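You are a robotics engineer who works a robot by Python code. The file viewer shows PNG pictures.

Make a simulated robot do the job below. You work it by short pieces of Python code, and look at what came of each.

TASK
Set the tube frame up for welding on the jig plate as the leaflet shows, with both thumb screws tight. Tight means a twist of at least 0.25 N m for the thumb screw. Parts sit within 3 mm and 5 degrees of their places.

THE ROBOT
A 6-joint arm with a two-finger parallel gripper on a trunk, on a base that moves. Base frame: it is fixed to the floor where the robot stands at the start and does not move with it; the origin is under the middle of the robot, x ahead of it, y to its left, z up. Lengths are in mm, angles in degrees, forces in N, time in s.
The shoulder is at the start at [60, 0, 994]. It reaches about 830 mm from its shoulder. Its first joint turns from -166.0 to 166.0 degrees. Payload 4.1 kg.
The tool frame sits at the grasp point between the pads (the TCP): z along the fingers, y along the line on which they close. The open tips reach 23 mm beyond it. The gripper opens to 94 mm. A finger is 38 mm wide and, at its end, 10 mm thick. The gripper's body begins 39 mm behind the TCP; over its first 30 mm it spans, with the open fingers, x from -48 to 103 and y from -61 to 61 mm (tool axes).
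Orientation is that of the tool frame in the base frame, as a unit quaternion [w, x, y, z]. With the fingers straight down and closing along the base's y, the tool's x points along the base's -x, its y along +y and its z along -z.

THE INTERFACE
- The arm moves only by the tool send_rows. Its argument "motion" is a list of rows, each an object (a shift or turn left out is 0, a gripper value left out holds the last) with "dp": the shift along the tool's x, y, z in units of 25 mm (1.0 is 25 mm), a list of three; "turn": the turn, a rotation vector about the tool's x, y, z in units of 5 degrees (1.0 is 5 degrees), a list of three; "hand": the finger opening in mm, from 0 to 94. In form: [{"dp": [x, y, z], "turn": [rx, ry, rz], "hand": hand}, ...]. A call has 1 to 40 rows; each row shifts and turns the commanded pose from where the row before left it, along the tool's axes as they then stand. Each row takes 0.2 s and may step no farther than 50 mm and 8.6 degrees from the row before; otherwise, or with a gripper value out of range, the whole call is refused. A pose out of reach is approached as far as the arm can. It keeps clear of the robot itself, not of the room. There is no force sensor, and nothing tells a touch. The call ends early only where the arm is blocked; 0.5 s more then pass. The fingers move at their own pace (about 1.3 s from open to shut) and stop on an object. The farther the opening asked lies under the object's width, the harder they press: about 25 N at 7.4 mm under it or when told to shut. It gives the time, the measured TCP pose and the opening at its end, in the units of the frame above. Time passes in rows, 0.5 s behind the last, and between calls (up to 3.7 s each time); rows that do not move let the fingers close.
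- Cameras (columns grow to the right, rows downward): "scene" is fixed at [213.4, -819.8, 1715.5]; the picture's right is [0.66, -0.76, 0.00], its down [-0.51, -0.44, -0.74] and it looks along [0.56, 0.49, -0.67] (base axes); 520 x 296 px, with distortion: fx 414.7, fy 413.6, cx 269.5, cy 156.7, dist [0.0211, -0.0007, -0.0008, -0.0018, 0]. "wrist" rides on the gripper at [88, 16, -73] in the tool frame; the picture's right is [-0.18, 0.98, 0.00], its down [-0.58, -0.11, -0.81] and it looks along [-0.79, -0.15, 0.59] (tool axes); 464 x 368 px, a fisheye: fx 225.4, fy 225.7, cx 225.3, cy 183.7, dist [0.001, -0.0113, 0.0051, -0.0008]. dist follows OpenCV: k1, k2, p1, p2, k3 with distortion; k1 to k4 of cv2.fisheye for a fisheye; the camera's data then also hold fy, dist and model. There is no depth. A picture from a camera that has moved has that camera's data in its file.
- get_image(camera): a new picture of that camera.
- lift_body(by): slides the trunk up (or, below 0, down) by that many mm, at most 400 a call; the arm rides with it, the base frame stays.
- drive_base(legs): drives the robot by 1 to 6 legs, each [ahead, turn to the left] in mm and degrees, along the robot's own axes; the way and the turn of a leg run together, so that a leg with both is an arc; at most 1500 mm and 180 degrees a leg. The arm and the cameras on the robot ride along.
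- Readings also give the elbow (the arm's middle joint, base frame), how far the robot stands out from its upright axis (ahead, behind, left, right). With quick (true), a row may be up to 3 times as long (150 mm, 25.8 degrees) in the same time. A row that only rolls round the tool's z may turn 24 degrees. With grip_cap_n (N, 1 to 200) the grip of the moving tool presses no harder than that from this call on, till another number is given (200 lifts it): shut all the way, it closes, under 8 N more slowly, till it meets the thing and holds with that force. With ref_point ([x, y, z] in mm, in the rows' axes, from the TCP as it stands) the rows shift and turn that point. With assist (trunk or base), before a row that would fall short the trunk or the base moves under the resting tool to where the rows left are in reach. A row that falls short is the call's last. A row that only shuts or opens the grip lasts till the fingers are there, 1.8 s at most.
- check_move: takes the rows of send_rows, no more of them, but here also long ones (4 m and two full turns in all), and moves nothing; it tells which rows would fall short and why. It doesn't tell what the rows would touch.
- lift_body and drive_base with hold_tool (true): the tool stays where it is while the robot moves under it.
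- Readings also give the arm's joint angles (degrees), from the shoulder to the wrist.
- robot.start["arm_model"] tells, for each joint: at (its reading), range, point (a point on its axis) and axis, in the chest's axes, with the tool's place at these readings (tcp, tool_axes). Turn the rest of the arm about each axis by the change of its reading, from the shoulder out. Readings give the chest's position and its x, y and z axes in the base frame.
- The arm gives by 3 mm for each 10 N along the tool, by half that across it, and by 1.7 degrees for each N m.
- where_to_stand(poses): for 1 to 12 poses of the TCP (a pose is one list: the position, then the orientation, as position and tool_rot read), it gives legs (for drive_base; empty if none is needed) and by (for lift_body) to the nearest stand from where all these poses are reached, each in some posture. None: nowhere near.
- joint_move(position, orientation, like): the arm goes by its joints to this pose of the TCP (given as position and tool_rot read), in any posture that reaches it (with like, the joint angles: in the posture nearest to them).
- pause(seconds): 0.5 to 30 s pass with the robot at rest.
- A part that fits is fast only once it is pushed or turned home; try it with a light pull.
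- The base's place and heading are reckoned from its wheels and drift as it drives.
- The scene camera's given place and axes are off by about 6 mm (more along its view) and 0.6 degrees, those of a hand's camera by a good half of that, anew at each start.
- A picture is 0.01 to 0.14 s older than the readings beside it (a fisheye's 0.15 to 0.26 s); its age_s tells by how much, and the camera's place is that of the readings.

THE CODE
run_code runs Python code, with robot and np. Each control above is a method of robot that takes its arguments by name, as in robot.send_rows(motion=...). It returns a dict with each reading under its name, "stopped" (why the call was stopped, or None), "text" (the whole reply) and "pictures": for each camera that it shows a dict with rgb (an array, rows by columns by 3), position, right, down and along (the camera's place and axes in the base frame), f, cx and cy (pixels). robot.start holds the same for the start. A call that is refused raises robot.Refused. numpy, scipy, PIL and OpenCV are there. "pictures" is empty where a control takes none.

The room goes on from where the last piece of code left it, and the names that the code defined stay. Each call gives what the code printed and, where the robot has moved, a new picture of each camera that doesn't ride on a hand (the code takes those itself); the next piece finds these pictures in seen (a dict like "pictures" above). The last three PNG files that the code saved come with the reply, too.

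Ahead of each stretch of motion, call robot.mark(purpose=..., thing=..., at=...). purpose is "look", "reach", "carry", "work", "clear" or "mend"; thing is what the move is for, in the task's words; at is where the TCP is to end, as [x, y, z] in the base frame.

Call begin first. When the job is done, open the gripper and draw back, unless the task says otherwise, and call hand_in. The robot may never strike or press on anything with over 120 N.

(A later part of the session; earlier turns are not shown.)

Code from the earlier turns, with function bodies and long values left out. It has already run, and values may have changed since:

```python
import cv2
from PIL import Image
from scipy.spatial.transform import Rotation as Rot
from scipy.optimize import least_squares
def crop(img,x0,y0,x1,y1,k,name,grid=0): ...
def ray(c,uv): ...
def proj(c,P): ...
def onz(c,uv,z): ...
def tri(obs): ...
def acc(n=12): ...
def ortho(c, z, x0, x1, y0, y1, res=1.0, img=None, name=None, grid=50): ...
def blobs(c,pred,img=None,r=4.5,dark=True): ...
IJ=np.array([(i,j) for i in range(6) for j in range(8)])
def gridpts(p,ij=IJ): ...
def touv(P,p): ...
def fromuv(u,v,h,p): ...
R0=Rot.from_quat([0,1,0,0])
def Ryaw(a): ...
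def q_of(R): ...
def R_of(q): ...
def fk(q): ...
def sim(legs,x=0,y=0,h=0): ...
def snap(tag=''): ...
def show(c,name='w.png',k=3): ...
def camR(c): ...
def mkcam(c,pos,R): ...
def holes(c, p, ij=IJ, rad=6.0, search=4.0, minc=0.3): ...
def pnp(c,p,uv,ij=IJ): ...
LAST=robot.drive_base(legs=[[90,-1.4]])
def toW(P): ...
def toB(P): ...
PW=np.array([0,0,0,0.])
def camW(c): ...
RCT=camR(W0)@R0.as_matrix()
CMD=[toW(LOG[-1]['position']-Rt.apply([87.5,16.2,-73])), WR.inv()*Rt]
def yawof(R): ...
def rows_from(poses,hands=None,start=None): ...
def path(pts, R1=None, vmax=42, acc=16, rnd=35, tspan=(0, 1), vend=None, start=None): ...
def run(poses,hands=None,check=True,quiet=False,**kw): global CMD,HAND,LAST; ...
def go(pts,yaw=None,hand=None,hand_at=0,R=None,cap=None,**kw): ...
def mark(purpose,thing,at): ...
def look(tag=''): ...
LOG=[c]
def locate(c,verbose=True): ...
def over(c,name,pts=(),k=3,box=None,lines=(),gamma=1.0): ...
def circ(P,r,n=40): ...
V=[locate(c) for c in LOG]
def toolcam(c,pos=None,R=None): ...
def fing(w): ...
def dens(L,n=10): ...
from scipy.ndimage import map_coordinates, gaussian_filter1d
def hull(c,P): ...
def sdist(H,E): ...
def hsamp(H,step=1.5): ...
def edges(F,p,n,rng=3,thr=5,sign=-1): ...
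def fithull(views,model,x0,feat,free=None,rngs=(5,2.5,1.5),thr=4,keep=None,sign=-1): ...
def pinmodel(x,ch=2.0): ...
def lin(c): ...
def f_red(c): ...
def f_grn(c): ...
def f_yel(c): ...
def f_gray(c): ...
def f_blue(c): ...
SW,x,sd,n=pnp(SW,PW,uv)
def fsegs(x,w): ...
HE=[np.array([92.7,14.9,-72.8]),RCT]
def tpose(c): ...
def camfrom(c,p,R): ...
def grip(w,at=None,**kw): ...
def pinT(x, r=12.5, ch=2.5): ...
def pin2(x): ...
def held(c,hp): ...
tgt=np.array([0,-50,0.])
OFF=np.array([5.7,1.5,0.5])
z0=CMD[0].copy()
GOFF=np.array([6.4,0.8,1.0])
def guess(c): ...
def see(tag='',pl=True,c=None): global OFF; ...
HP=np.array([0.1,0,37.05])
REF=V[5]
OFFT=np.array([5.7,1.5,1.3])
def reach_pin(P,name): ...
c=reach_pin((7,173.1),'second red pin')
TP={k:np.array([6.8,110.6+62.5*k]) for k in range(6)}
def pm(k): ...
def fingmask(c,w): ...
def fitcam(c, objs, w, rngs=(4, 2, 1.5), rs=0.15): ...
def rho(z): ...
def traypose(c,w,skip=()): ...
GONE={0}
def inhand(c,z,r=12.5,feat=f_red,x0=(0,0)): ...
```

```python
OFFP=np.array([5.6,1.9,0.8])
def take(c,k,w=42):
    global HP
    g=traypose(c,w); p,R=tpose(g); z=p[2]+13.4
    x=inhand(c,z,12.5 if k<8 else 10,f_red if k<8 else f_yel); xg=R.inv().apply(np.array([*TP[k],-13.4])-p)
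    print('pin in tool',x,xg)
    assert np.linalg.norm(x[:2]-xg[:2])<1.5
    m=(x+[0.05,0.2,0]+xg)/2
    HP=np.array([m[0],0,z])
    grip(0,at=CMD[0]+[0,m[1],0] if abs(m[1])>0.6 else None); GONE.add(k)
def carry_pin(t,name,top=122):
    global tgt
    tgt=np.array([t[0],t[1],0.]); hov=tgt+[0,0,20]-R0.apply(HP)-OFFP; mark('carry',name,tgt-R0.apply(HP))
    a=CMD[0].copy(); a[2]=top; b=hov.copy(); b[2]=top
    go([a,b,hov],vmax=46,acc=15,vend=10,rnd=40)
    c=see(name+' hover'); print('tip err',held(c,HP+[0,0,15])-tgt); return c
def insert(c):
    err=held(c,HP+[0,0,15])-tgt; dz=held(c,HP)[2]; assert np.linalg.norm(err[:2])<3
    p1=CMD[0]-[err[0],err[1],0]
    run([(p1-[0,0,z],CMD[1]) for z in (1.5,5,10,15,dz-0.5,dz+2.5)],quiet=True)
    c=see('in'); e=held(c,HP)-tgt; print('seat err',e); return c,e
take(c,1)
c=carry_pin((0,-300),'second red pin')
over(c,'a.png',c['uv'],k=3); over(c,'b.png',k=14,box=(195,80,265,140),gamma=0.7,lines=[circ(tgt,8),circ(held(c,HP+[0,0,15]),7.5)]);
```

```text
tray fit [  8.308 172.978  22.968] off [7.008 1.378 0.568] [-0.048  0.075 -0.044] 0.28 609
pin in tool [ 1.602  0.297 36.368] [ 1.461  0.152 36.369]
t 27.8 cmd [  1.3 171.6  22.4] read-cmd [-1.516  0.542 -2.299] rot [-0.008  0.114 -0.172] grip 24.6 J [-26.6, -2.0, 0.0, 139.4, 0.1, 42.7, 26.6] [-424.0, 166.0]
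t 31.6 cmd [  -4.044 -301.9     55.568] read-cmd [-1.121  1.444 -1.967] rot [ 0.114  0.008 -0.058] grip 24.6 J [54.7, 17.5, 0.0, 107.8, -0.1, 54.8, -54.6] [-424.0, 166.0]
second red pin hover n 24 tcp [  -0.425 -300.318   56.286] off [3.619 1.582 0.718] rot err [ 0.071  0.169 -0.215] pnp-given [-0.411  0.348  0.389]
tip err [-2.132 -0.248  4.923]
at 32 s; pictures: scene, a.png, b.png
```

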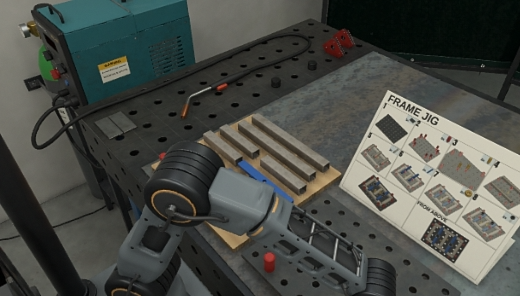

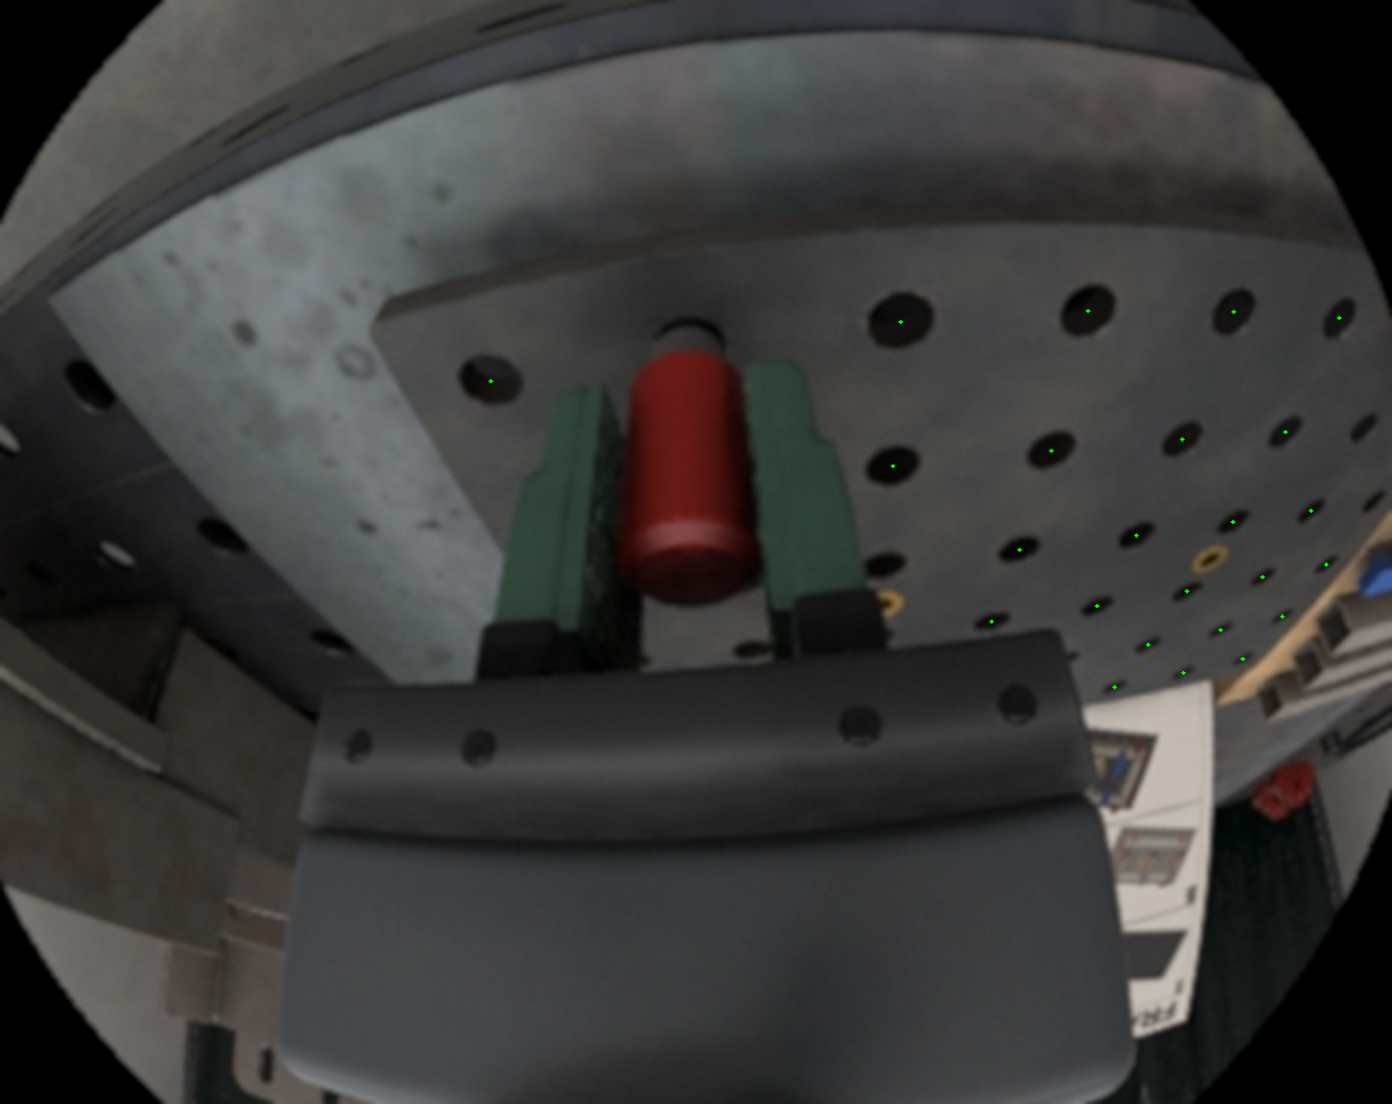

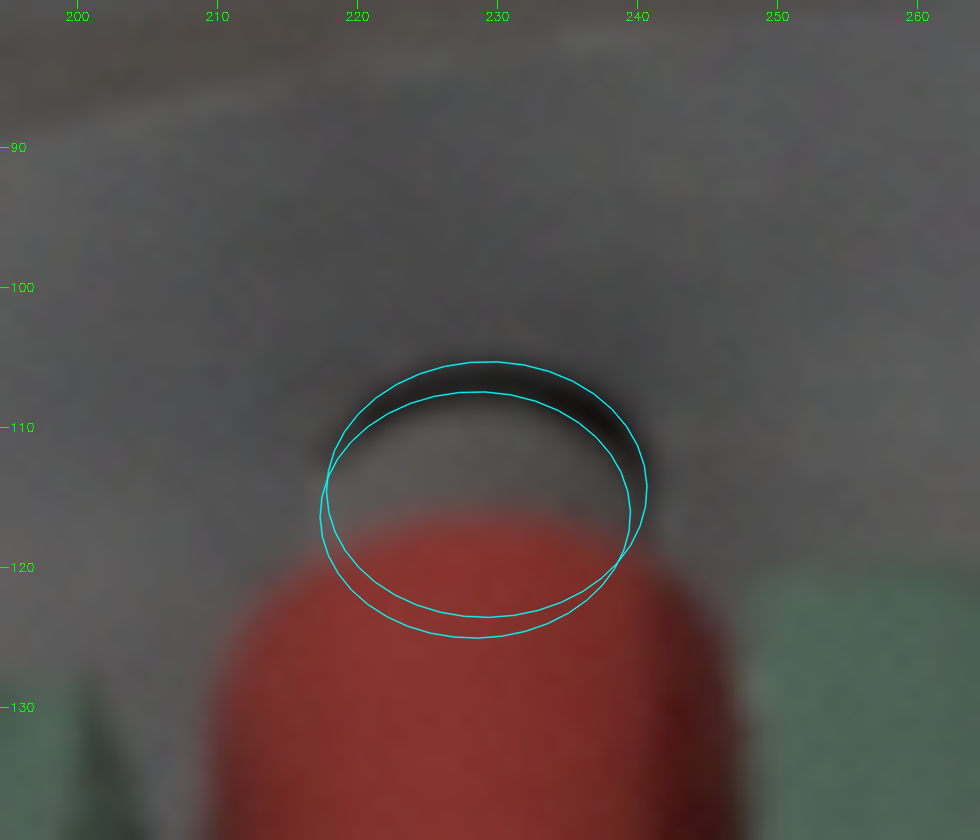

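```python
REF=[v for v in V if v['tag']=='hov0'][0]
def prof(c,col=(224,234),ch=0): return lin(c)[:,col[0]:col[1]].mean(1)
def edge_at(v,a,b,sign=1):
    g=gaussian_filter1d(v,0.8,order=1)*sign; k=a+np.argmax(g[a:b]); return k+0.5*(g[k-1]-g[k+1])/(g[k-1]-2*g[k]+g[k+1])
def feats(c):
    p=prof(c); L=p.mean(1)
    return np.array([edge_at(L,105,113),edge_at(p[:,0]-p[:,1],112,122),edge_at(p[:,1],167,178),edge_at(p[:,1],176,187,-1),edge_at(p[:,1],195,206)])
for v in V[3:]: print(v['tag'],feats(v))
def fpred(h): 
    tc=toolcam(REF); return proj(tc,[(h[0]+7.5,0,h[2]+15),(h[0]+12.5,0,h[2]),(h[0]+12.5,0,h[2]-42.5),(h[0]+10,0,h[2]-45),(h[0]-10,0,h[2]-45)])[:,1]
print(fpred([0.1,0,37.05]),fpred([1.1,0,37.05])-fpred([0.1,0,37.05]),fpred([0.1,0,38.05])-fpred([0.1,0,37.05]))
Image.fromarray(np.hstack([over(v,None,k=8,box=(195,100,265,205),gamma=0.7) for v in (REF,c)])).save('a.png')
```

```text
pin0 [105.919 119.39  172.677 179.987 195.26 ]
grip0 [104.354 119.282 173.351 180.369 201.929]
lift0 [106.009 116.652 173.331 180.323 201.774]
hov0 [109.619 117.198 173.415 180.494 201.904]
in0 [105.677 117.49  173.558 180.763 202.025]
pull0 [106.8   117.606 173.546 180.739 202.009]
press0 [106.94  117.491 173.634 180.772 202.072]
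pull0b [104.15  117.519 173.857 181.04  202.287]
second red pin [105.063 118.107 171.762 179.082 195.965]
second red pin hover [109.219 116.896 173.615 180.538 202.38 ]
[108.84  116.254 170.842 178.275 200.505] [-1.206 -1.308 -1.347 -1.288 -0.969] [-0.841 -0.977 -1.636 -1.674 -1.558]
at 32 s; pictures: a.png
```

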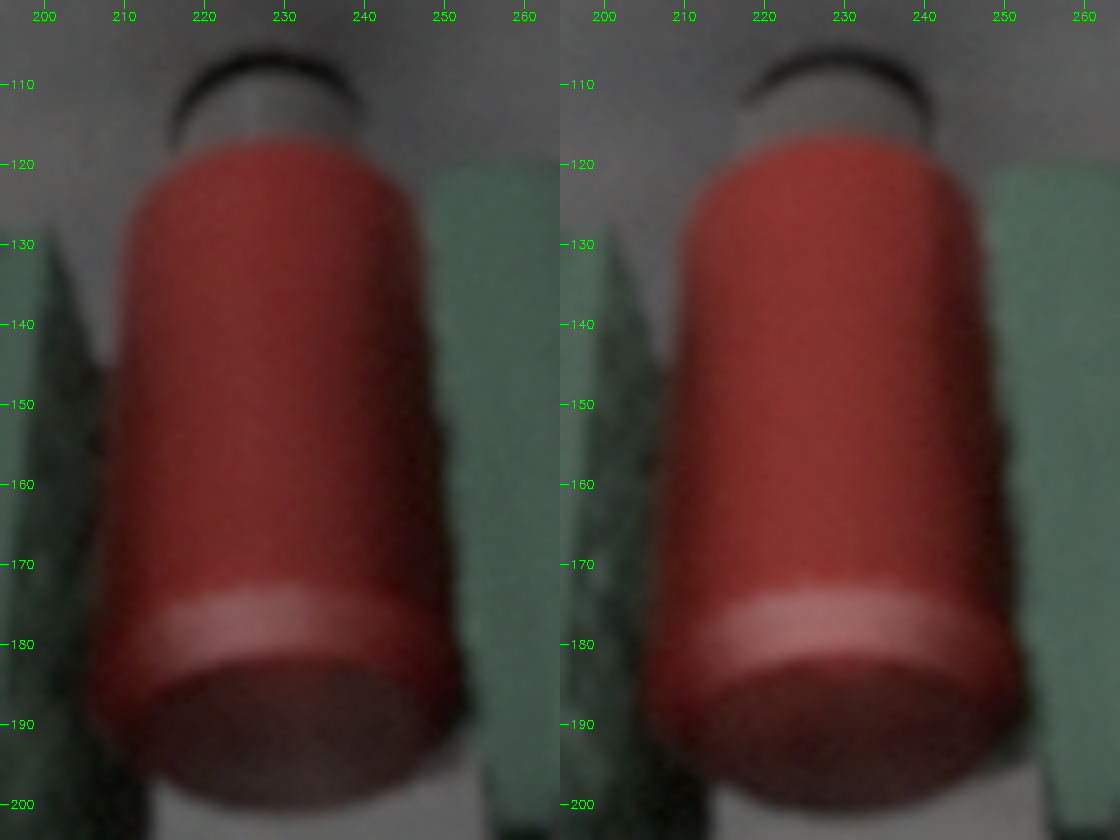

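```python
FREF=feats(REF); H0=np.array([0.1,0,37.05]); JF=np.c_[fpred(H0+[1,0,0])-fpred(H0),fpred(H0+[0,0,1])-fpred(H0)]
def refine(c):
    global HP
    d=feats(c)-FREF; pr=(HP-H0)[[0,2]]
    r=least_squares(lambda x:np.r_[(JF@x-d)/0.2,(x-pr-[-0.3,-0.2])/0.5],pr,loss='soft_l1')
    HP=H0+[r.x[0],0,r.x[1]]; print('in hand',HP,'res',(JF@r.x-d),'tip err',held(c,HP+[0,0,15])-tgt)
refine(c)
c,e=insert(c)
```

```text
in hand [ 1.03   0.    36.195] res [-0.002 -0.079 -0.053  0.189 -0.045] tip err [-1.605 -0.25   5.094]
in n 21 tcp [   1.2   -300.163   36.423] off [3.639 1.486 3.45 ] rot err [-0.02   0.12  -0.181] pnp-given [-1.426 -1.131  0.032]
seat err [ 0.094 -0.173  0.23 ]
at 33 s; pictures: scene
```

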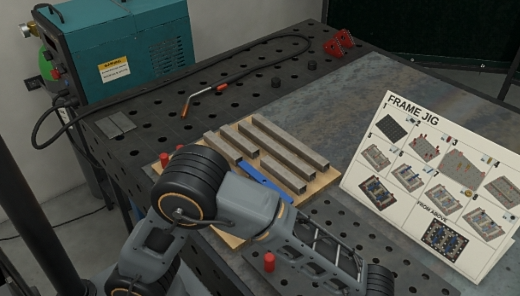

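```python
def offat(p): return np.array([5.45+0.006*p[1],1.6-0.005*p[0],0.9])
def reach_pin(k,name):
    P=np.array([*TP[k],23.7]); mark('reach',name,P)
    a=CMD[0].copy(); a[2]=108; b=P-offat(P); b2=b.copy(); b2[2]=108
    go([a,b2,b],vmax=46,acc=17,vend=11,rnd=40)
    return see(name,pl=False)
def release(name,w=42):
    mark('clear',name,CMD[0]+[0,0,60]); grip(w,quiet=True)
def cycle(k,t,name,prev,w=42):
    global OFFP
    release(prev,w)
    c=reach_pin(k,name); take(c,k,w); OFFP=offat(t)
    c=carry_pin(t,name); return c
c=cycle(2,(50,-350),'third red pin','second red pin'); refine(c)
over(c,'a.png',c['uv'],k=3,lines=[circ(tgt,8)]);
```

```text
t 37.9 cmd [ -0.064 234.034  22.8  ] read-cmd [-1.677  2.131 -0.799] rot [-0.131  0.221 -0.286] grip 41.5 J [-37.5, 3.2, 0.0, 133.1, 0.1, 43.9, 37.5] [-424.0, 166.0]
tray fit [  5.616 237.731  25.859] off [5.679 3.697 3.059] [-0.131  0.04  -0.035] 0.24 710
pin in tool [-0.93  -1.991 39.259] [-1.213 -2.04  39.263]
t 39.0 cmd [ -0.064 232.118  22.8  ] read-cmd [-1.904  2.095 -0.299] rot [-0.122  0.106 -0.172] grip 24.5 J [-37.3, 3.0, 0.0, 133.3, 0.1, 43.8, 37.2] [-424.0, 166.0]
t 43.3 cmd [  45.604 -351.35    58.359] read-cmd [ 0.418 -0.111 -1.759] rot [-0.122  0.106 -0.172] grip 24.5 J [53.2, 28.9, 0.0, 89.9, -0.1, 61.3, -53.1] [-424.0, 166.0]
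third red pin hover n 22 tcp [  50.603 -350.867   57.96 ] off [ 5.     0.483 -0.4  ] rot err [ 0.051  0.119 -0.169] pnp-given [-1.607 -0.314 -0.797]
tip err [ 1.537 -0.822  3.698]
in hand [-0.86  0.   38.28] res [ 0.065  0.1    0.019 -0.056 -0.108] tip err [ 1.353 -0.822  4.678]
at 43 s; pictures: scene, a.png
```

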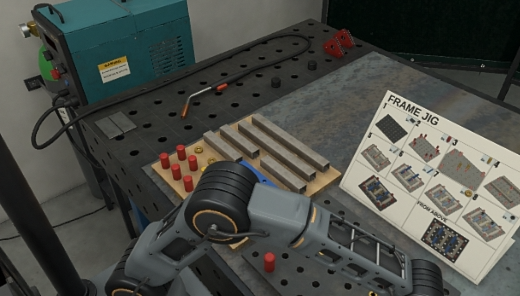

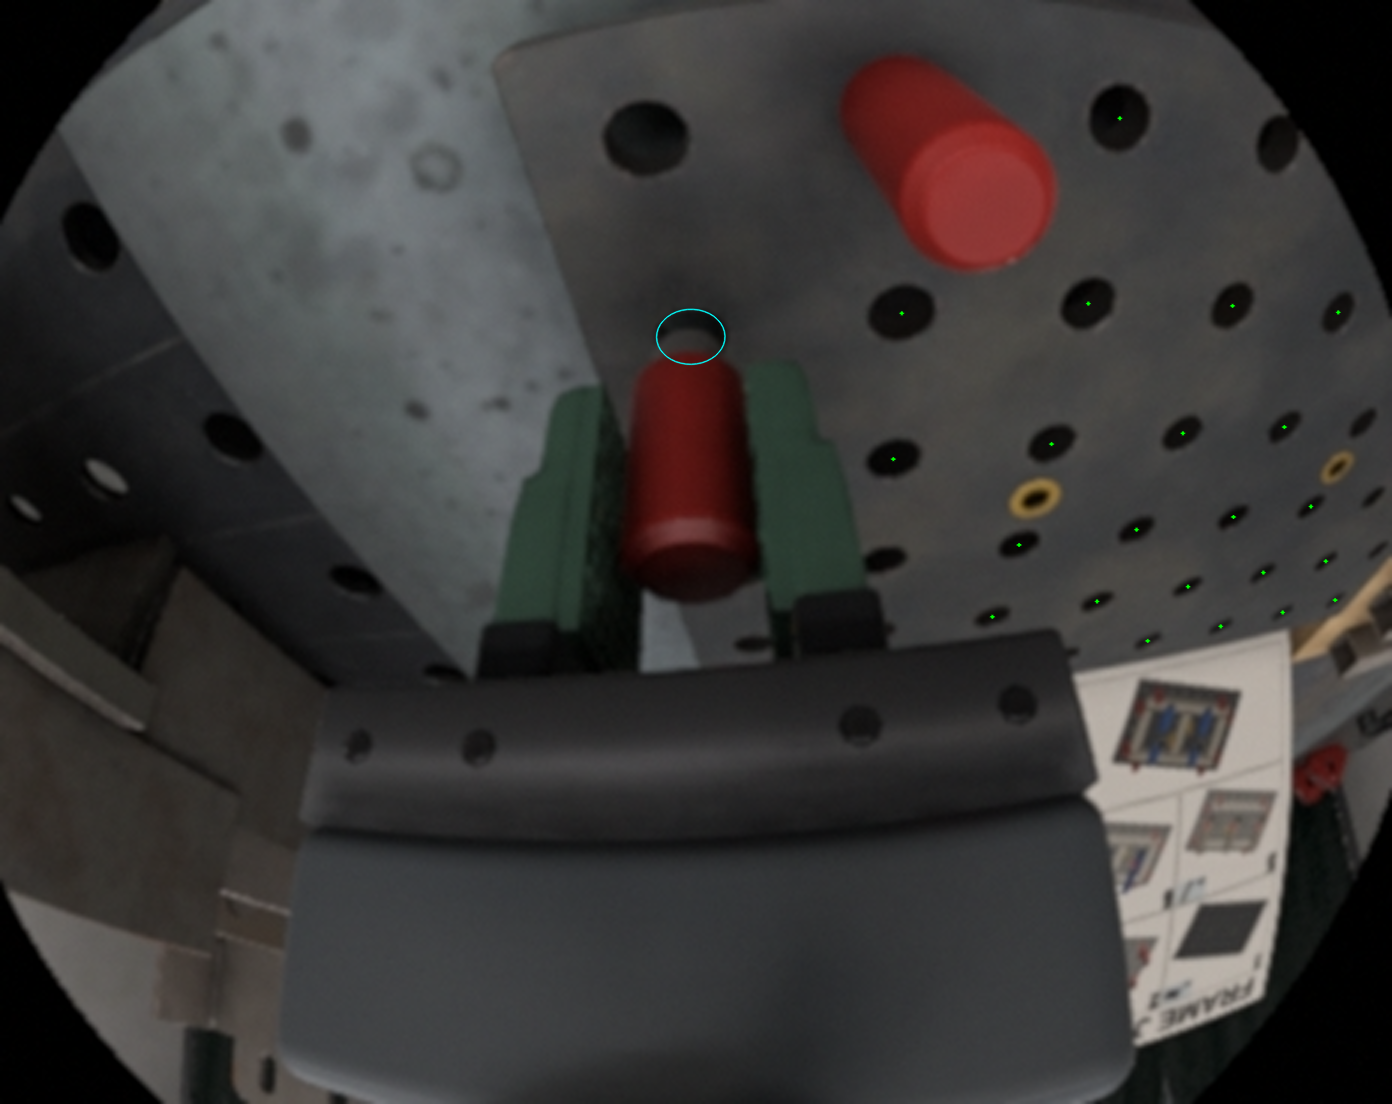

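```python
c=see('again'); refine(c)
c,e=insert(c)
```

```text
again n 22 tcp [  50.601 -350.867   57.986] off [ 4.998  0.483 -0.373] rot err [ 0.044  0.117 -0.166] pnp-given [-1.609 -0.313 -0.771]
in hand [-0.82  0.   38.23] res [-0.038  0.041  0.064  0.034 -0.101] tip err [ 1.312 -0.828  4.754]
in n 19 tcp [  49.676 -349.733   39.338] off [5.385 0.789 3.233] rot err [ 0.012  0.111 -0.161] pnp-given [-0.895 -1.232  0.215]
seat err [0.422 0.273 1.106]
at 45 s; pictures: scene
```

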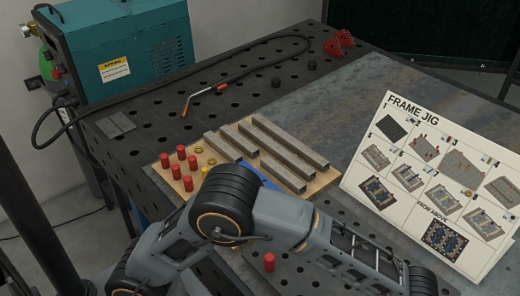

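```python
print(feats(c)-FREF)
release('third red pin')
c=see('rel2'); print(feats(c)-FREF)
def pinerr(c):
    p,R=tpose(c); h=R.inv().apply(tgt-p); d=feats(c)-FREF-JF@(h-H0)[[0,2]]; print('resid px',d)
pinerr(c); pinerr(V[-2]); pinerr([v for v in V if v['tag']=='in'][0]); pinerr(V[-2])
over(c,'a.png',k=8,box=(170,80,290,210),gamma=0.7,lines=[circ(tgt,12.5),circ(tgt+[0,0,45],10)]);
```

```text
[-2.908  0.324 -0.763 -0.78  -0.762]
rel2 n 16 tcp [  49.528 -349.637   35.861] off [ 5.237  0.884 -0.244] rot err [-0.029  0.048 -0.17 ] pnp-given [-2.64   0.303 -0.595]
[-1.892  2.866  3.123  3.154  2.913]
resid px [-3.619  0.915  0.367  0.387  0.477]
resid px [-1.589  1.904  2.304  2.404  2.316]
resid px [-60.463 -65.074 -67.188 -64.378 -48.32 ]
resid px [-1.589  1.904  2.304  2.404  2.316]
at 46 s; pictures: scene, a.png
```

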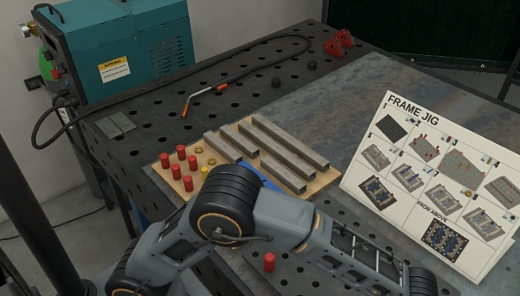

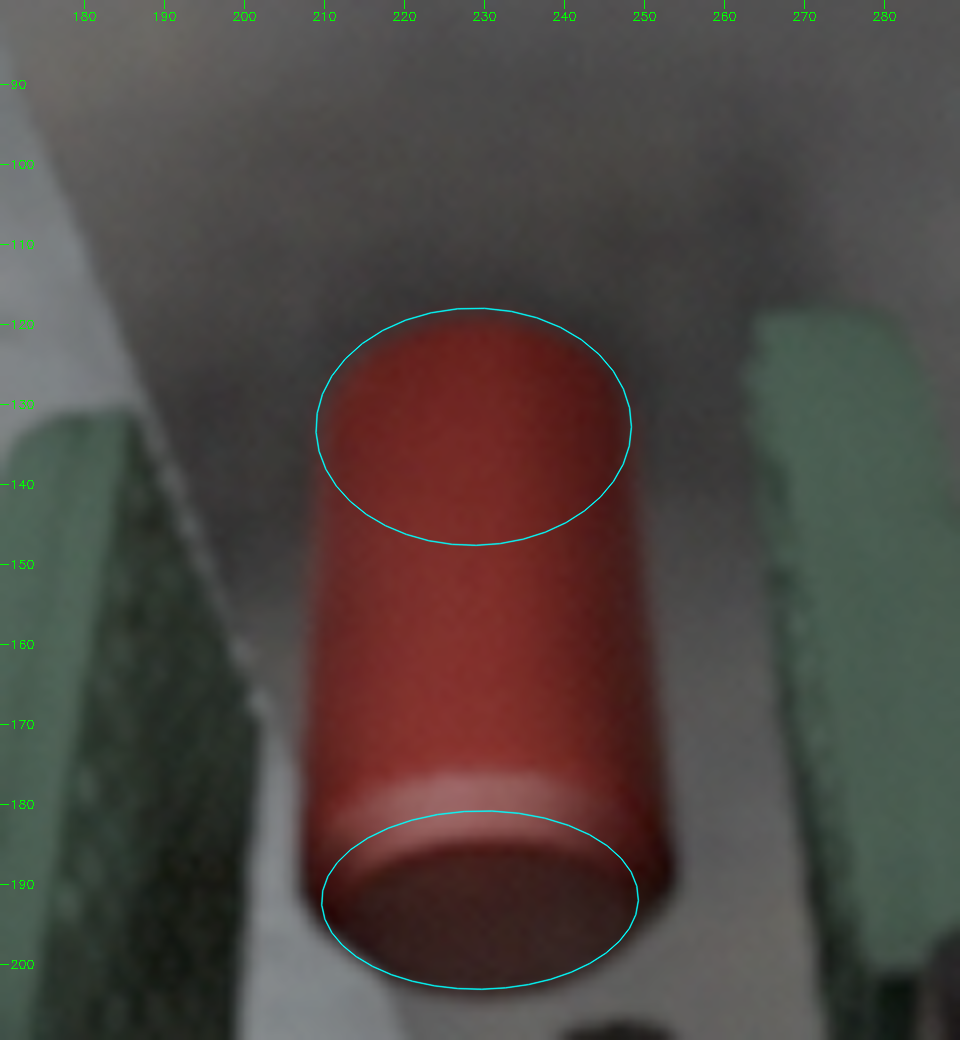

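```python
def finish(c,name,w=42):
    c,e=insert(c)
    if abs(e[2])>2.5: raise RuntimeError('not seated')
    release(name,w); c=see('released'); pinerr(c); return c
def fetch(k,t,name,w=42):
    global OFFP
    c=reach_pin(k,name); take(c,k,w); OFFP=offat(t)+[0.5,0,-0.5]
    return carry_pin(t,name)
c=fetch(3,(200,-350),'fourth red pin'); refine(c)
over(c,'a.png',c['uv'],k=3,lines=[circ(tgt,8)])
c=finish(c,'fourth red pin')
```

```text
t 49.9 cmd [ -0.439 296.534  22.8  ] read-cmd [-1.074  1.276 -2.299] rot [-0.122  0.106 -0.172] grip 41.4 J [-45.4, 9.8, 0.0, 125.0, 0.1, 45.2, 45.4] [-424.0, 166.0]
tray fit [  6.326 299.755  25.204] off [6.764 3.221 2.404] [-0.107  0.068 -0.089] 0.29 635
pin in tool [-0.16  -1.586 38.604] [-0.523 -1.582 38.606]
t 51.4 cmd [ -0.439 295.05   22.8  ] read-cmd [-0.411  0.228 -1.499] rot [-0.122  0.106 -0.172] grip 24.6 J [-45.2, 9.7, 0.0, 125.1, 0.0, 45.3, 45.3] [-424.0, 166.0]
t 56.0 cmd [ 195.834 -350.6     58.204] read-cmd [ 0.886 -0.856 -2.603] rot [-0.122  0.106 -0.172] grip 24.6 J [41.5, 49.8, 0.0, 54.7, -0.1, 75.6, -41.5] [-424.0, 166.0]
fourth red pin hover n 10 tcp [ 200.875 -351.85    58.724] off [ 5.041 -1.25   0.52 ] rot err [ 0.116  0.093 -0.221] pnp-given [-1.71  -1.654  0.472]
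tip err [ 1.104 -1.743  5.12 ]
in hand [ 0.047  0.    36.765] res [ 0.008  0.19   0.017  0.016 -0.363] tip err [ 0.745 -1.745  6.959]
in n 9 tcp [ 199.86  -349.728   36.708] off [ 4.77  -0.874  2.963] rot err [-0.147 -0.091 -0.188] pnp-given [-2.676 -1.563 -2.167]
seat err [-0.129  0.178 -0.057]
released n 7 tcp [ 199.021 -349.532   33.331] off [ 3.932 -0.677 -0.414] rot err [ 0.116  0.161 -0.242] pnp-given [-1.457 -0.243 -0.15 ]
resid px [-3.045  5.144 -4.997 -3.652 -4.364]
at 58 s; pictures: scene, a.png
```

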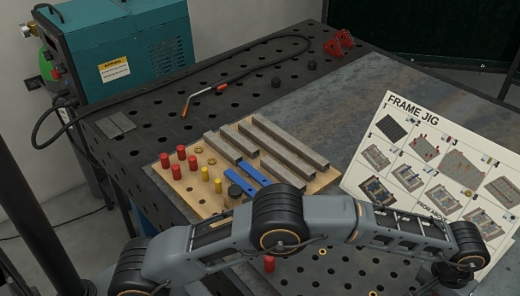

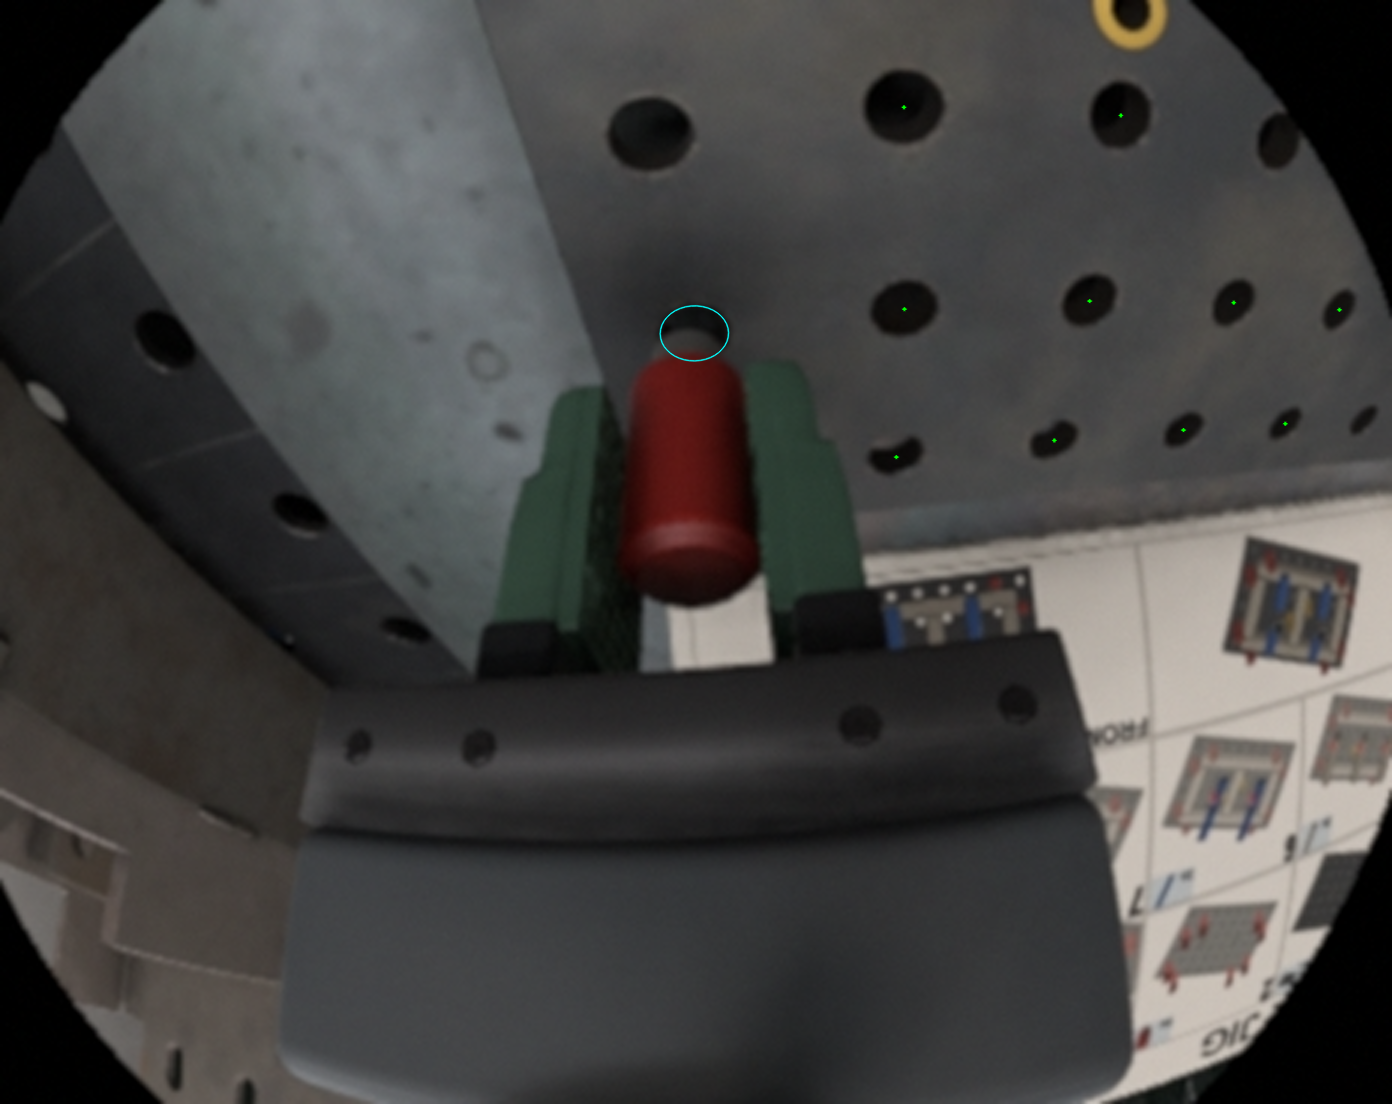

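```python
over(c,'b.png',k=6,box=(170,80,290,215),gamma=0.7,lines=[circ(tgt,12.5),circ(tgt+[0,0,45],10)])
def pinerr(c):
    p,R=tpose(c); h=R.inv().apply(tgt-p); pr=FREF+JF@(h-H0)[[0,2]]; P=prof(c); W=lambda k:(int(round(pr[k]))-3,int(round(pr[k]))+4)
    f=np.array([edge_at(P[:,0]-P[:,1],*W(1)),edge_at(P[:,1],*W(2)),edge_at(P[:,1],*W(3),-1),edge_at(P[:,1],*W(4))]); print('resid px',f-pr[1:])
pinerr(c)
def pnp(c,p,uv,ij=IJ):
    ok=~np.isnan(uv[:,0]); Rc=camR(c); P=gridpts(p,ij)[ok]
    f=lambda x:mkcam(c,c['position']+x[:3],Rc@Rot.from_rotvec(np.radians(x[3:])).as_matrix().T)
    Rp=HE[1]@(Rot.from_rotvec(np.radians([0,0.1,-0.13]))*c['cmd'][1]).as_matrix().T if 'cmd' in c else Rc
    def res(x):
        g=f(x); return np.r_[(proj(g,P)-uv[ok]).ravel(),np.degrees(Rot.from_matrix(camR(g).T@Rp).as_rotvec())*0.7]
    r=least_squares(res,np.zeros(6),loss='soft_l1',f_scale=0.3)
    return f(r.x),r.x,np.std(r.fun),ok.sum()
c=fetch(4,(250,-300),'fifth red pin'); refine(c)
over(c,'a.png',c['uv'],k=3,lines=[circ(tgt,8)]);
```

```text
resid px [ 0.134 -0.476 -0.264  3.017]
t 63.2 cmd [ -0.814 359.034  22.8  ] read-cmd [-0.188 -0.144  0.801] rot [ 0.106  0.122 -0.058] grip 41.8 J [-51.6, 16.6, 0.0, 115.1, 0.2, 48.3, 51.5] [-424.0, 166.0]
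tray fit [  7.152 362.657  25.847] off [7.965 3.623 3.047] [-0.051  0.039 -0.245] 0.2 498
pin in tool [ 0.675 -1.955 39.247] [ 0.316 -2.023 39.25 ]
t 64.2 cmd [ -0.814 357.145  22.8  ] read-cmd [-0.571  0.883  0.301] rot [ 0.106  0.122 -0.058] grip 24.5 J [-51.4, 16.5, 0.0, 115.3, 0.2, 48.3, 51.3] [-424.0, 166.0]
t 68.9 cmd [ 246.371 -300.35    58.847] read-cmd [-0.357  0.746 -2.847] rot [ 0.106  0.122 -0.058] grip 24.5 J [34.9, 52.0, 0.0, 50.5, 0.0, 77.6, -34.9] [-424.0, 166.0]
fifth red pin hover n 8 tcp [ 250.716 -301.838   62.992] off [ 4.345 -1.488  4.145] rot err [ 0.32   0.122 -0.119] pnp-given [-0.194 -2.717  3.731]
tip err [ 0.079 -1.534  8.747]
in hand [ 0.144  0.    38.951] res [-0.238  0.143  0.138 -0.073 -0.046] tip err [ 0.456 -1.537  9.043]
at 69 s; pictures: scene, b.png, a.png
```

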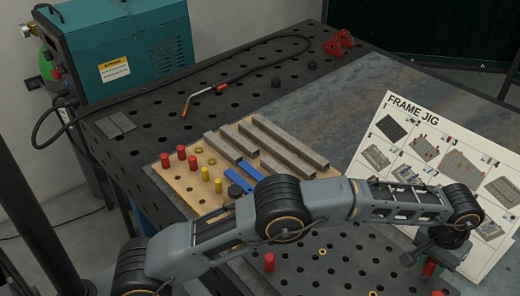

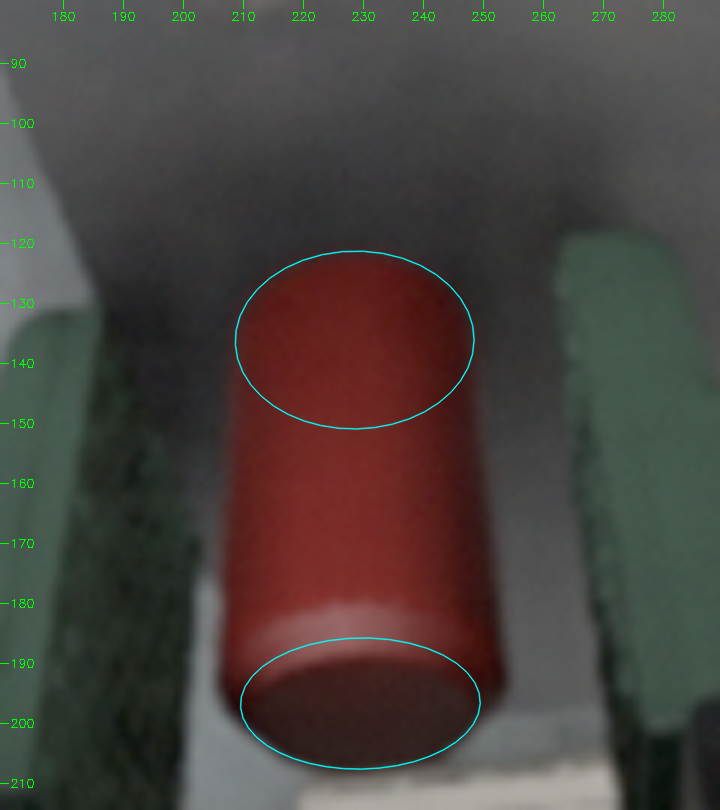

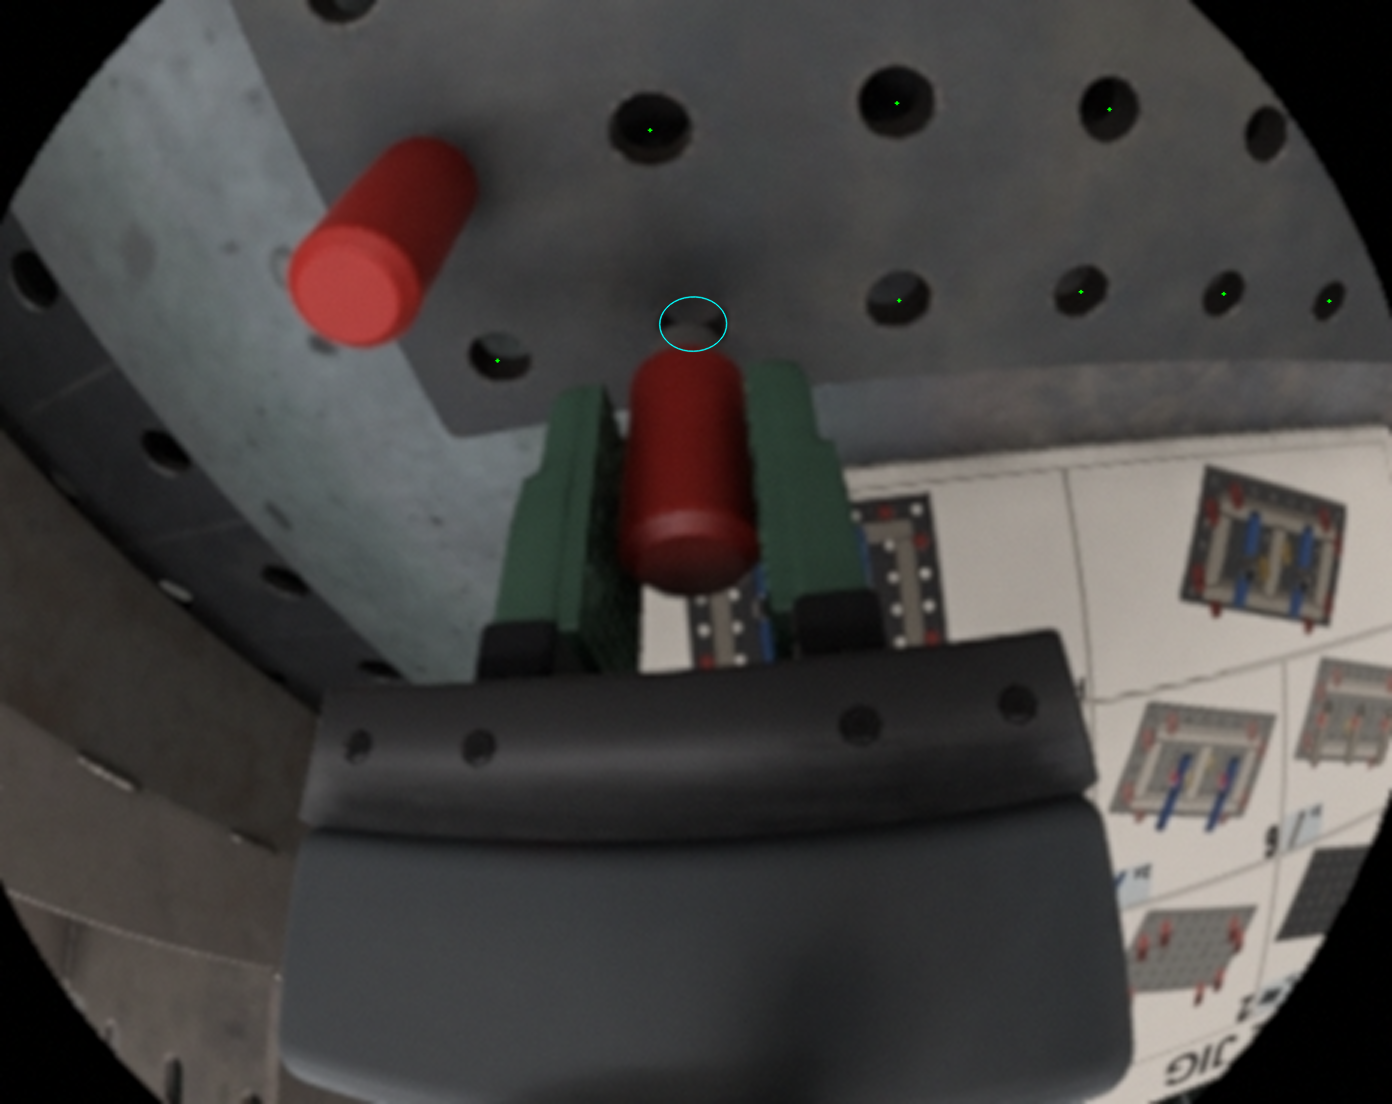

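```python
def rimfit(c,w=25,rngs=(2.5,1.5,1.2),occl=(),extra=(),r0=8.1,prior=0.7,ret=False):
    M=fingmask(c,w).astype(np.uint8)
    for P in occl: cv2.fillConvexPoly(M,np.round(hull(c,P)).astype(np.int32),1)
    M=cv2.dilate(M,np.ones((3,3),np.uint8))>0
    F=-f_gray(c); Rc=camR(c); x=np.r_[np.zeros(6),0]
    Rp=HE[1]@(Rot.from_rotvec(np.radians([0,0.1,-0.13]))*c['cmd'][1]).as_matrix().T
    f=lambda x:mkcam(c,c['position']+x[:3],Rc@Rot.from_rotvec(np.radians(x[3:6])).as_matrix().T)
    G=gridpts(PW); t=np.linspace(0,2*np.pi,24,endpoint=False); ring=np.c_[np.cos(t),np.sin(t),0*t]
    P=(G[:,None]+r0*ring[None]).reshape(-1,3); T=np.tile(np.c_[-np.sin(t),np.cos(t),0*t],(len(G),1)); N=np.tile(ring,(len(G),1))
    for rng in rngs:
        g=f(x); p=proj(g,P); d=proj(g,P+0.1*T)-p; n=np.c_[d[:,1],-d[:,0]]; n/=np.linalg.norm(n,axis=1)[:,None]
        s_=((proj(g,P+0.1*N)-p)*n).sum(1); n*=np.sign(s_)[:,None]; sc=np.abs(s_)*10
        e,ok=edges(F,p,n,rng,5)
        ok&=(np.hypot(p[:,0]-c['cx'],p[:,1]-c['cy'])<238)&(sc>0.35)
        ei=np.clip(np.round(p).astype(int),0,[463,367]); ok&=~M[ei[:,1],ei[:,0]]
        wt=np.clip(np.linalg.norm(d,axis=1)*10*2*np.pi*r0/24/2,0,1)**0.5
        def res(x):
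            g=f(x); return np.r_[(((proj(g,P[ok])-e[ok])*n[ok]).sum(1)+x[6])*wt[ok],np.degrees(Rot.from_matrix(camR(g).T@Rp).as_rotvec())*prior*3]
        r=least_squares(res,x,loss=rho,f_scale=0.25); x=r.x
    g=f(x); g['e']=e[ok]; p,R=tpose(g)
    print('  rim tcp',p,'off',p-c['cmd'][0],'rot',np.degrees((R*c['cmd'][1].inv()).as_rotvec()),'bias',round(x[6],2),'med',round(np.median(np.abs(r.fun)),2),'n',ok.sum())
    return g
for v in [REF]+V[-8:]: print(v['tag'],tpose(v)[0]); rimfit(v)
c=see('again'); c=rimfit(c); refine(c)
over(c,'a.png',c['e'],k=4,box=(100,0,464,150),gamma=0.7,lines=[circ(tgt,8)]);
```

```text
hov0 [  0.084 -49.38   55.251]
  rim tcp [  0.192 -49.33   55.149] off [5.592 2.07  0.749] rot [-0.045  0.077 -0.173] bias 0.12 med 0.1 n 380
third red pin hover [  50.603 -350.867   57.96 ]
  rim tcp [  50.65  -350.918   58.038] off [ 5.047  0.432 -0.322] rot [ 0.018  0.124 -0.13 ] bias 0.08 med 0.11 n 477
again [  50.601 -350.867   57.986]
  rim tcp [  50.639 -350.918   58.062] off [ 5.035  0.432 -0.298] rot [ 0.015  0.122 -0.127] bias 0.08 med 0.11 n 479
in [  49.676 -349.733   39.338]
  rim tcp [  49.683 -349.686   39.327] off [5.391 0.835 3.222] rot [-0.025  0.08  -0.179] bias 0.08 med 0.12 n 411
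rel2 [  49.528 -349.637   35.861]
  rim tcp [  49.629 -349.649   35.761] off [ 5.338  0.872 -0.344] rot [-0.02   0.044 -0.148] bias 0.1 med 0.12 n 390
fourth red pin hover [ 200.875 -351.85    58.724]
  rim tcp [ 200.845 -351.707   58.938] off [ 5.011 -1.107  0.734] rot [-0.005 -0.02  -0.205] bias 0.15 med 0.17 n 286
in [ 199.86  -349.728   36.708]
  rim tcp [ 200.168 -349.682   36.396] off [ 5.078 -0.827  2.651] rot [-0.09  -0.051 -0.149] bias 0.11 med 0.16 n 250
released [ 199.021 -349.532   33.331]
  rim tcp [ 199.309 -349.314   32.992] off [ 4.22  -0.46  -0.753] rot [ 0.112  0.128 -0.211] bias 0.15 med 0.14 n 240
fifth red pin hover [ 250.716 -301.838   62.992]
  rim tcp [ 250.453 -301.62    63.656] off [ 4.082 -1.27   4.808] rot [ 0.037 -0.024 -0.161] bias 0.31 med 0.15 n 206
again n 8 tcp [ 250.701 -301.831   63.016] off [ 4.33  -1.481  4.168] rot err [ 0.312  0.115 -0.119] pnp-given [-0.209 -2.709  3.754]
  rim tcp [ 250.46  -301.613   63.642] off [ 4.09  -1.263  4.794] rot [ 0.038 -0.019 -0.159] bias 0.3 med 0.15 n 206
in hand [ 0.157  0.    38.94 ] res [-0.188  0.185  0.134 -0.056 -0.054] tip err [ 0.321 -1.576  9.702]
at 69 s; pictures: a.png
```

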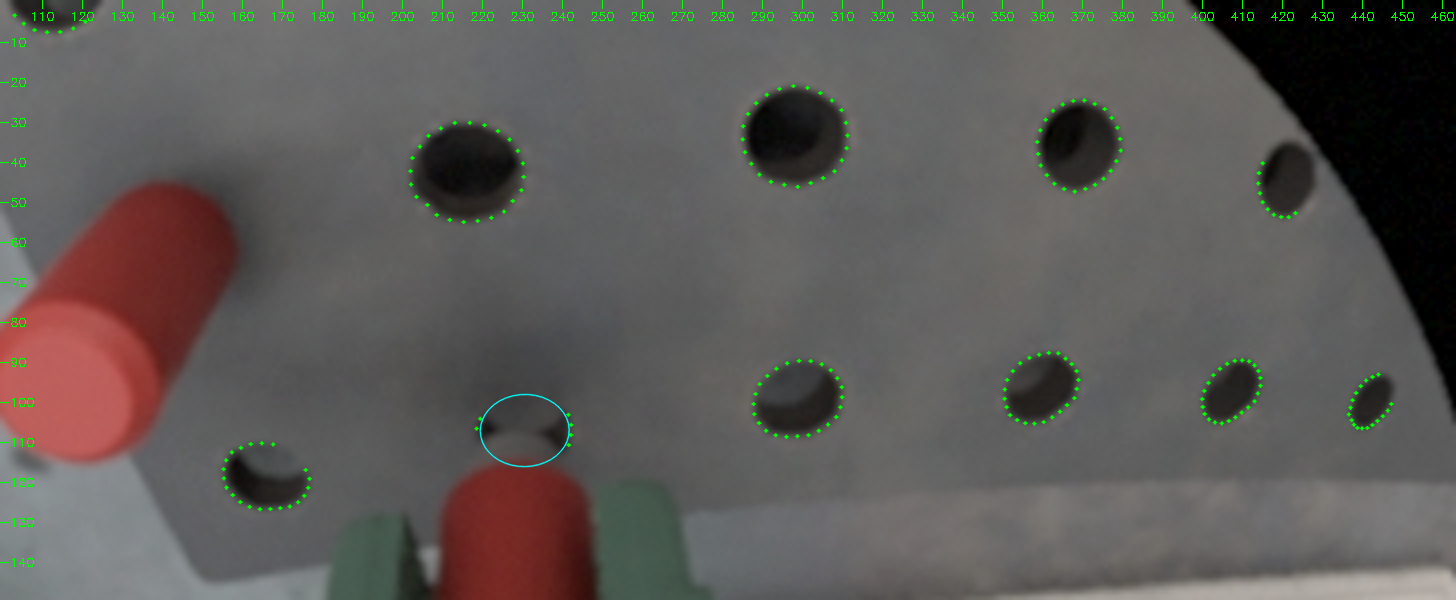

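```python
_see=see
def see(tag='',pl=True,c=None,w=None,occl=()):
    global OFF
    g=_see(tag,pl,c)
    if pl:
        g=rimfit(g,w if w is not None else LAST['grip_width'],occl=occl); OFF=tpose(g)[0]-g['cmd'][0]
        if V and V[-1]['rgb'] is g['rgb']: V[-1]=g
        else: V.append(g)
    return g
def insert(c):
    err=held(c,HP+[0,0,15])-tgt; assert np.linalg.norm(err[:2])<3.5
    if err[2]>7.5:
        p1=CMD[0]-[err[0],err[1],0]; run([(p1-[0,0,z],CMD[1]) for z in ((err[2]-3.5)/2,err[2]-3.5)],quiet=True)
        c=see('low'); err=held(c,HP+[0,0,15])-tgt; print('tip err',err)
    dz=held(c,HP)[2]; p1=CMD[0]-[err[0],err[1],0]
    run([(p1-[0,0,z],CMD[1]) for z in (1.0,4.5,9,14,dz-0.5,dz+2.5)],quiet=True)
    c=see('in'); e=held(c,HP)-tgt; print('seat err',e); return c,e
c=finish(c,'fifth red pin')
over(c,'b.png',k=6,box=(170,80,290,215),gamma=0.7,lines=[circ(tgt,12.5),circ(tgt+[0,0,45],10)]);
```

```text
low n 8 tcp [ 251.368 -299.988   54.43 ] off [ 5.318 -1.214  1.785] rot err [ 0.387  0.175 -0.136] pnp-given [-0.221 -1.732  2.499]
  rim tcp [ 251.103 -299.676   55.256] off [ 5.053 -0.902  2.61 ] rot [ 0.005 -0.011 -0.165] bias 0.31 med 0.15 n 193
tip err [0.956 0.33  1.316]
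in n 7 tcp [ 250.512 -299.976   37.749] off [ 5.418 -0.873  3.919] rot err [ 0.297  0.107 -0.116] pnp-given [-1.278 -2.596 -1.459]
  rim tcp [ 250.316 -299.69    38.506] off [ 5.222 -0.587  4.677] rot [-0.138 -0.077 -0.155] bias 0.33 med 0.2 n 185
seat err [ 0.211  0.216 -0.433]
FEW HOLES
released n 5 tcp [ 249.845 -299.161   32.218] off [ 4.751 -0.058 -1.612] rot err [ 0.471  0.072 -0.143] pnp-given [-1.826 -1.948 -2.17 ]
  rim tcp [ 249.769 -299.117   32.883] off [ 4.676 -0.013 -0.946] rot [ 0.108  0.186 -0.155] bias 0.39 med 0.18 n 165
resid px [ 0.296 -0.365 -0.207 -0.154]
at 72 s; pictures: scene, b.png
```

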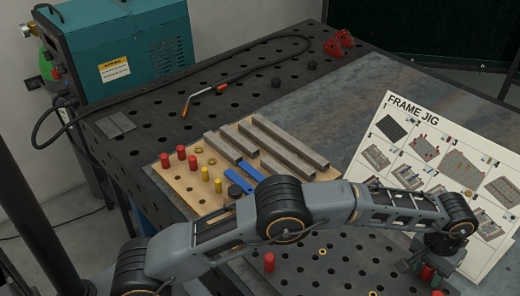

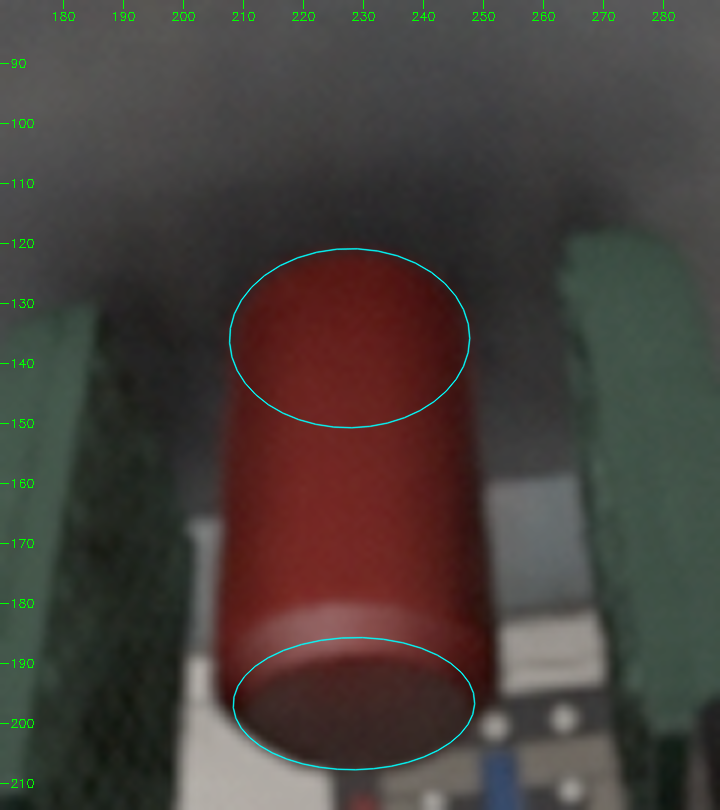

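```python
import io,contextlib
def see(tag='',pl=True,c=None,w=None,occl=()):
    global OFF
    with contextlib.redirect_stdout(io.StringIO()): g=_see(tag,pl,c)
    if pl:
        print(tag,end=''); g=rimfit(g,w if w is not None else LAST['grip_width'],occl=occl); OFF=tpose(g)[0]-g['cmd'][0]
        if V and V[-1]['rgb'] is g['rgb']: V[-1]=g
        else: V.append(g)
    return g
def offat(p): return np.array([5.6+0.005*p[1],1.9-0.008*p[0]+0.003*p[1],1.2+0.003*max(p[1],0)])
c=fetch(5,(250,-50),'sixth red pin'); refine(c)
over(c,'a.png',c['e'],k=3,lines=[circ(tgt,8)])
c=finish(c,'sixth red pin')
```

```text
t 76.5 cmd [ -0.915 419.985  21.231] read-cmd [-0.961  0.495  0.37 ] rot [ 0.106  0.122 -0.172] grip 41.5 J [-56.4, 24.2, 0.0, 104.0, 0.1, 51.8, 56.3] [-424.0, 166.0]
tray fit [  7.796 423.113  24.82 ] off [8.711 3.128 3.589] [-0.083  0.034 -0.289] 0.19 445
pin in tool [ 1.287  0.084 38.22 ] [ 0.973  0.038 38.221]
t 77.5 cmd [ -0.915 419.985  21.231] read-cmd [-0.89   0.707  0.27 ] rot [ 0.106  0.122 -0.172] grip 24.7 J [-56.4, 24.2, 0.0, 103.9, 0.1, 51.8, 56.3] [-424.0, 166.0]
t 81.5 cmd [245.305 -49.75   57.52 ] read-cmd [-0.142  3.447 -1.819] rot [ 0.098  0.237 -0.172] grip 24.7 J [10.7, 30.4, 0.0, 87.5, 0.1, 62.2, -10.8] [-424.0, 166.0]
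sixth red pin hover  rim tcp [252.169 -49.643  61.121] off [6.864 0.107 3.601] rot [-0.036  0.112 -0.158] bias 0.3 med 0.19 n 303
tip err [0.91  0.327 7.904]
in hand [ 0.777  0.    37.106] res [-0.179  0.161  0.028  0.122 -0.7  ] tip err [1.29  0.327 9.017]
low  rim tcp [250.309 -50.258  52.394] off [ 6.294 -0.181  0.39 ] rot [-0.019  0.065 -0.144] bias 0.3 med 0.19 n 294
tip err [-0.528 -0.273  0.289]
in  rim tcp [250.974 -50.169  36.759] off [ 6.431 -0.365  2.544] rot [-0.016  0.006 -0.162] bias 0.27 med 0.21 n 277
seat err [ 0.193 -0.177 -0.347]
released  rim tcp [250.732 -50.188  34.085] off [ 6.189 -0.384 -0.13 ] rot [-0.03   0.128 -0.161] bias 0.31 med 0.23 n 257
resid px [ 0.216 -0.271 -0.284 -0.988]
at 85 s; pictures: scene, a.png
```

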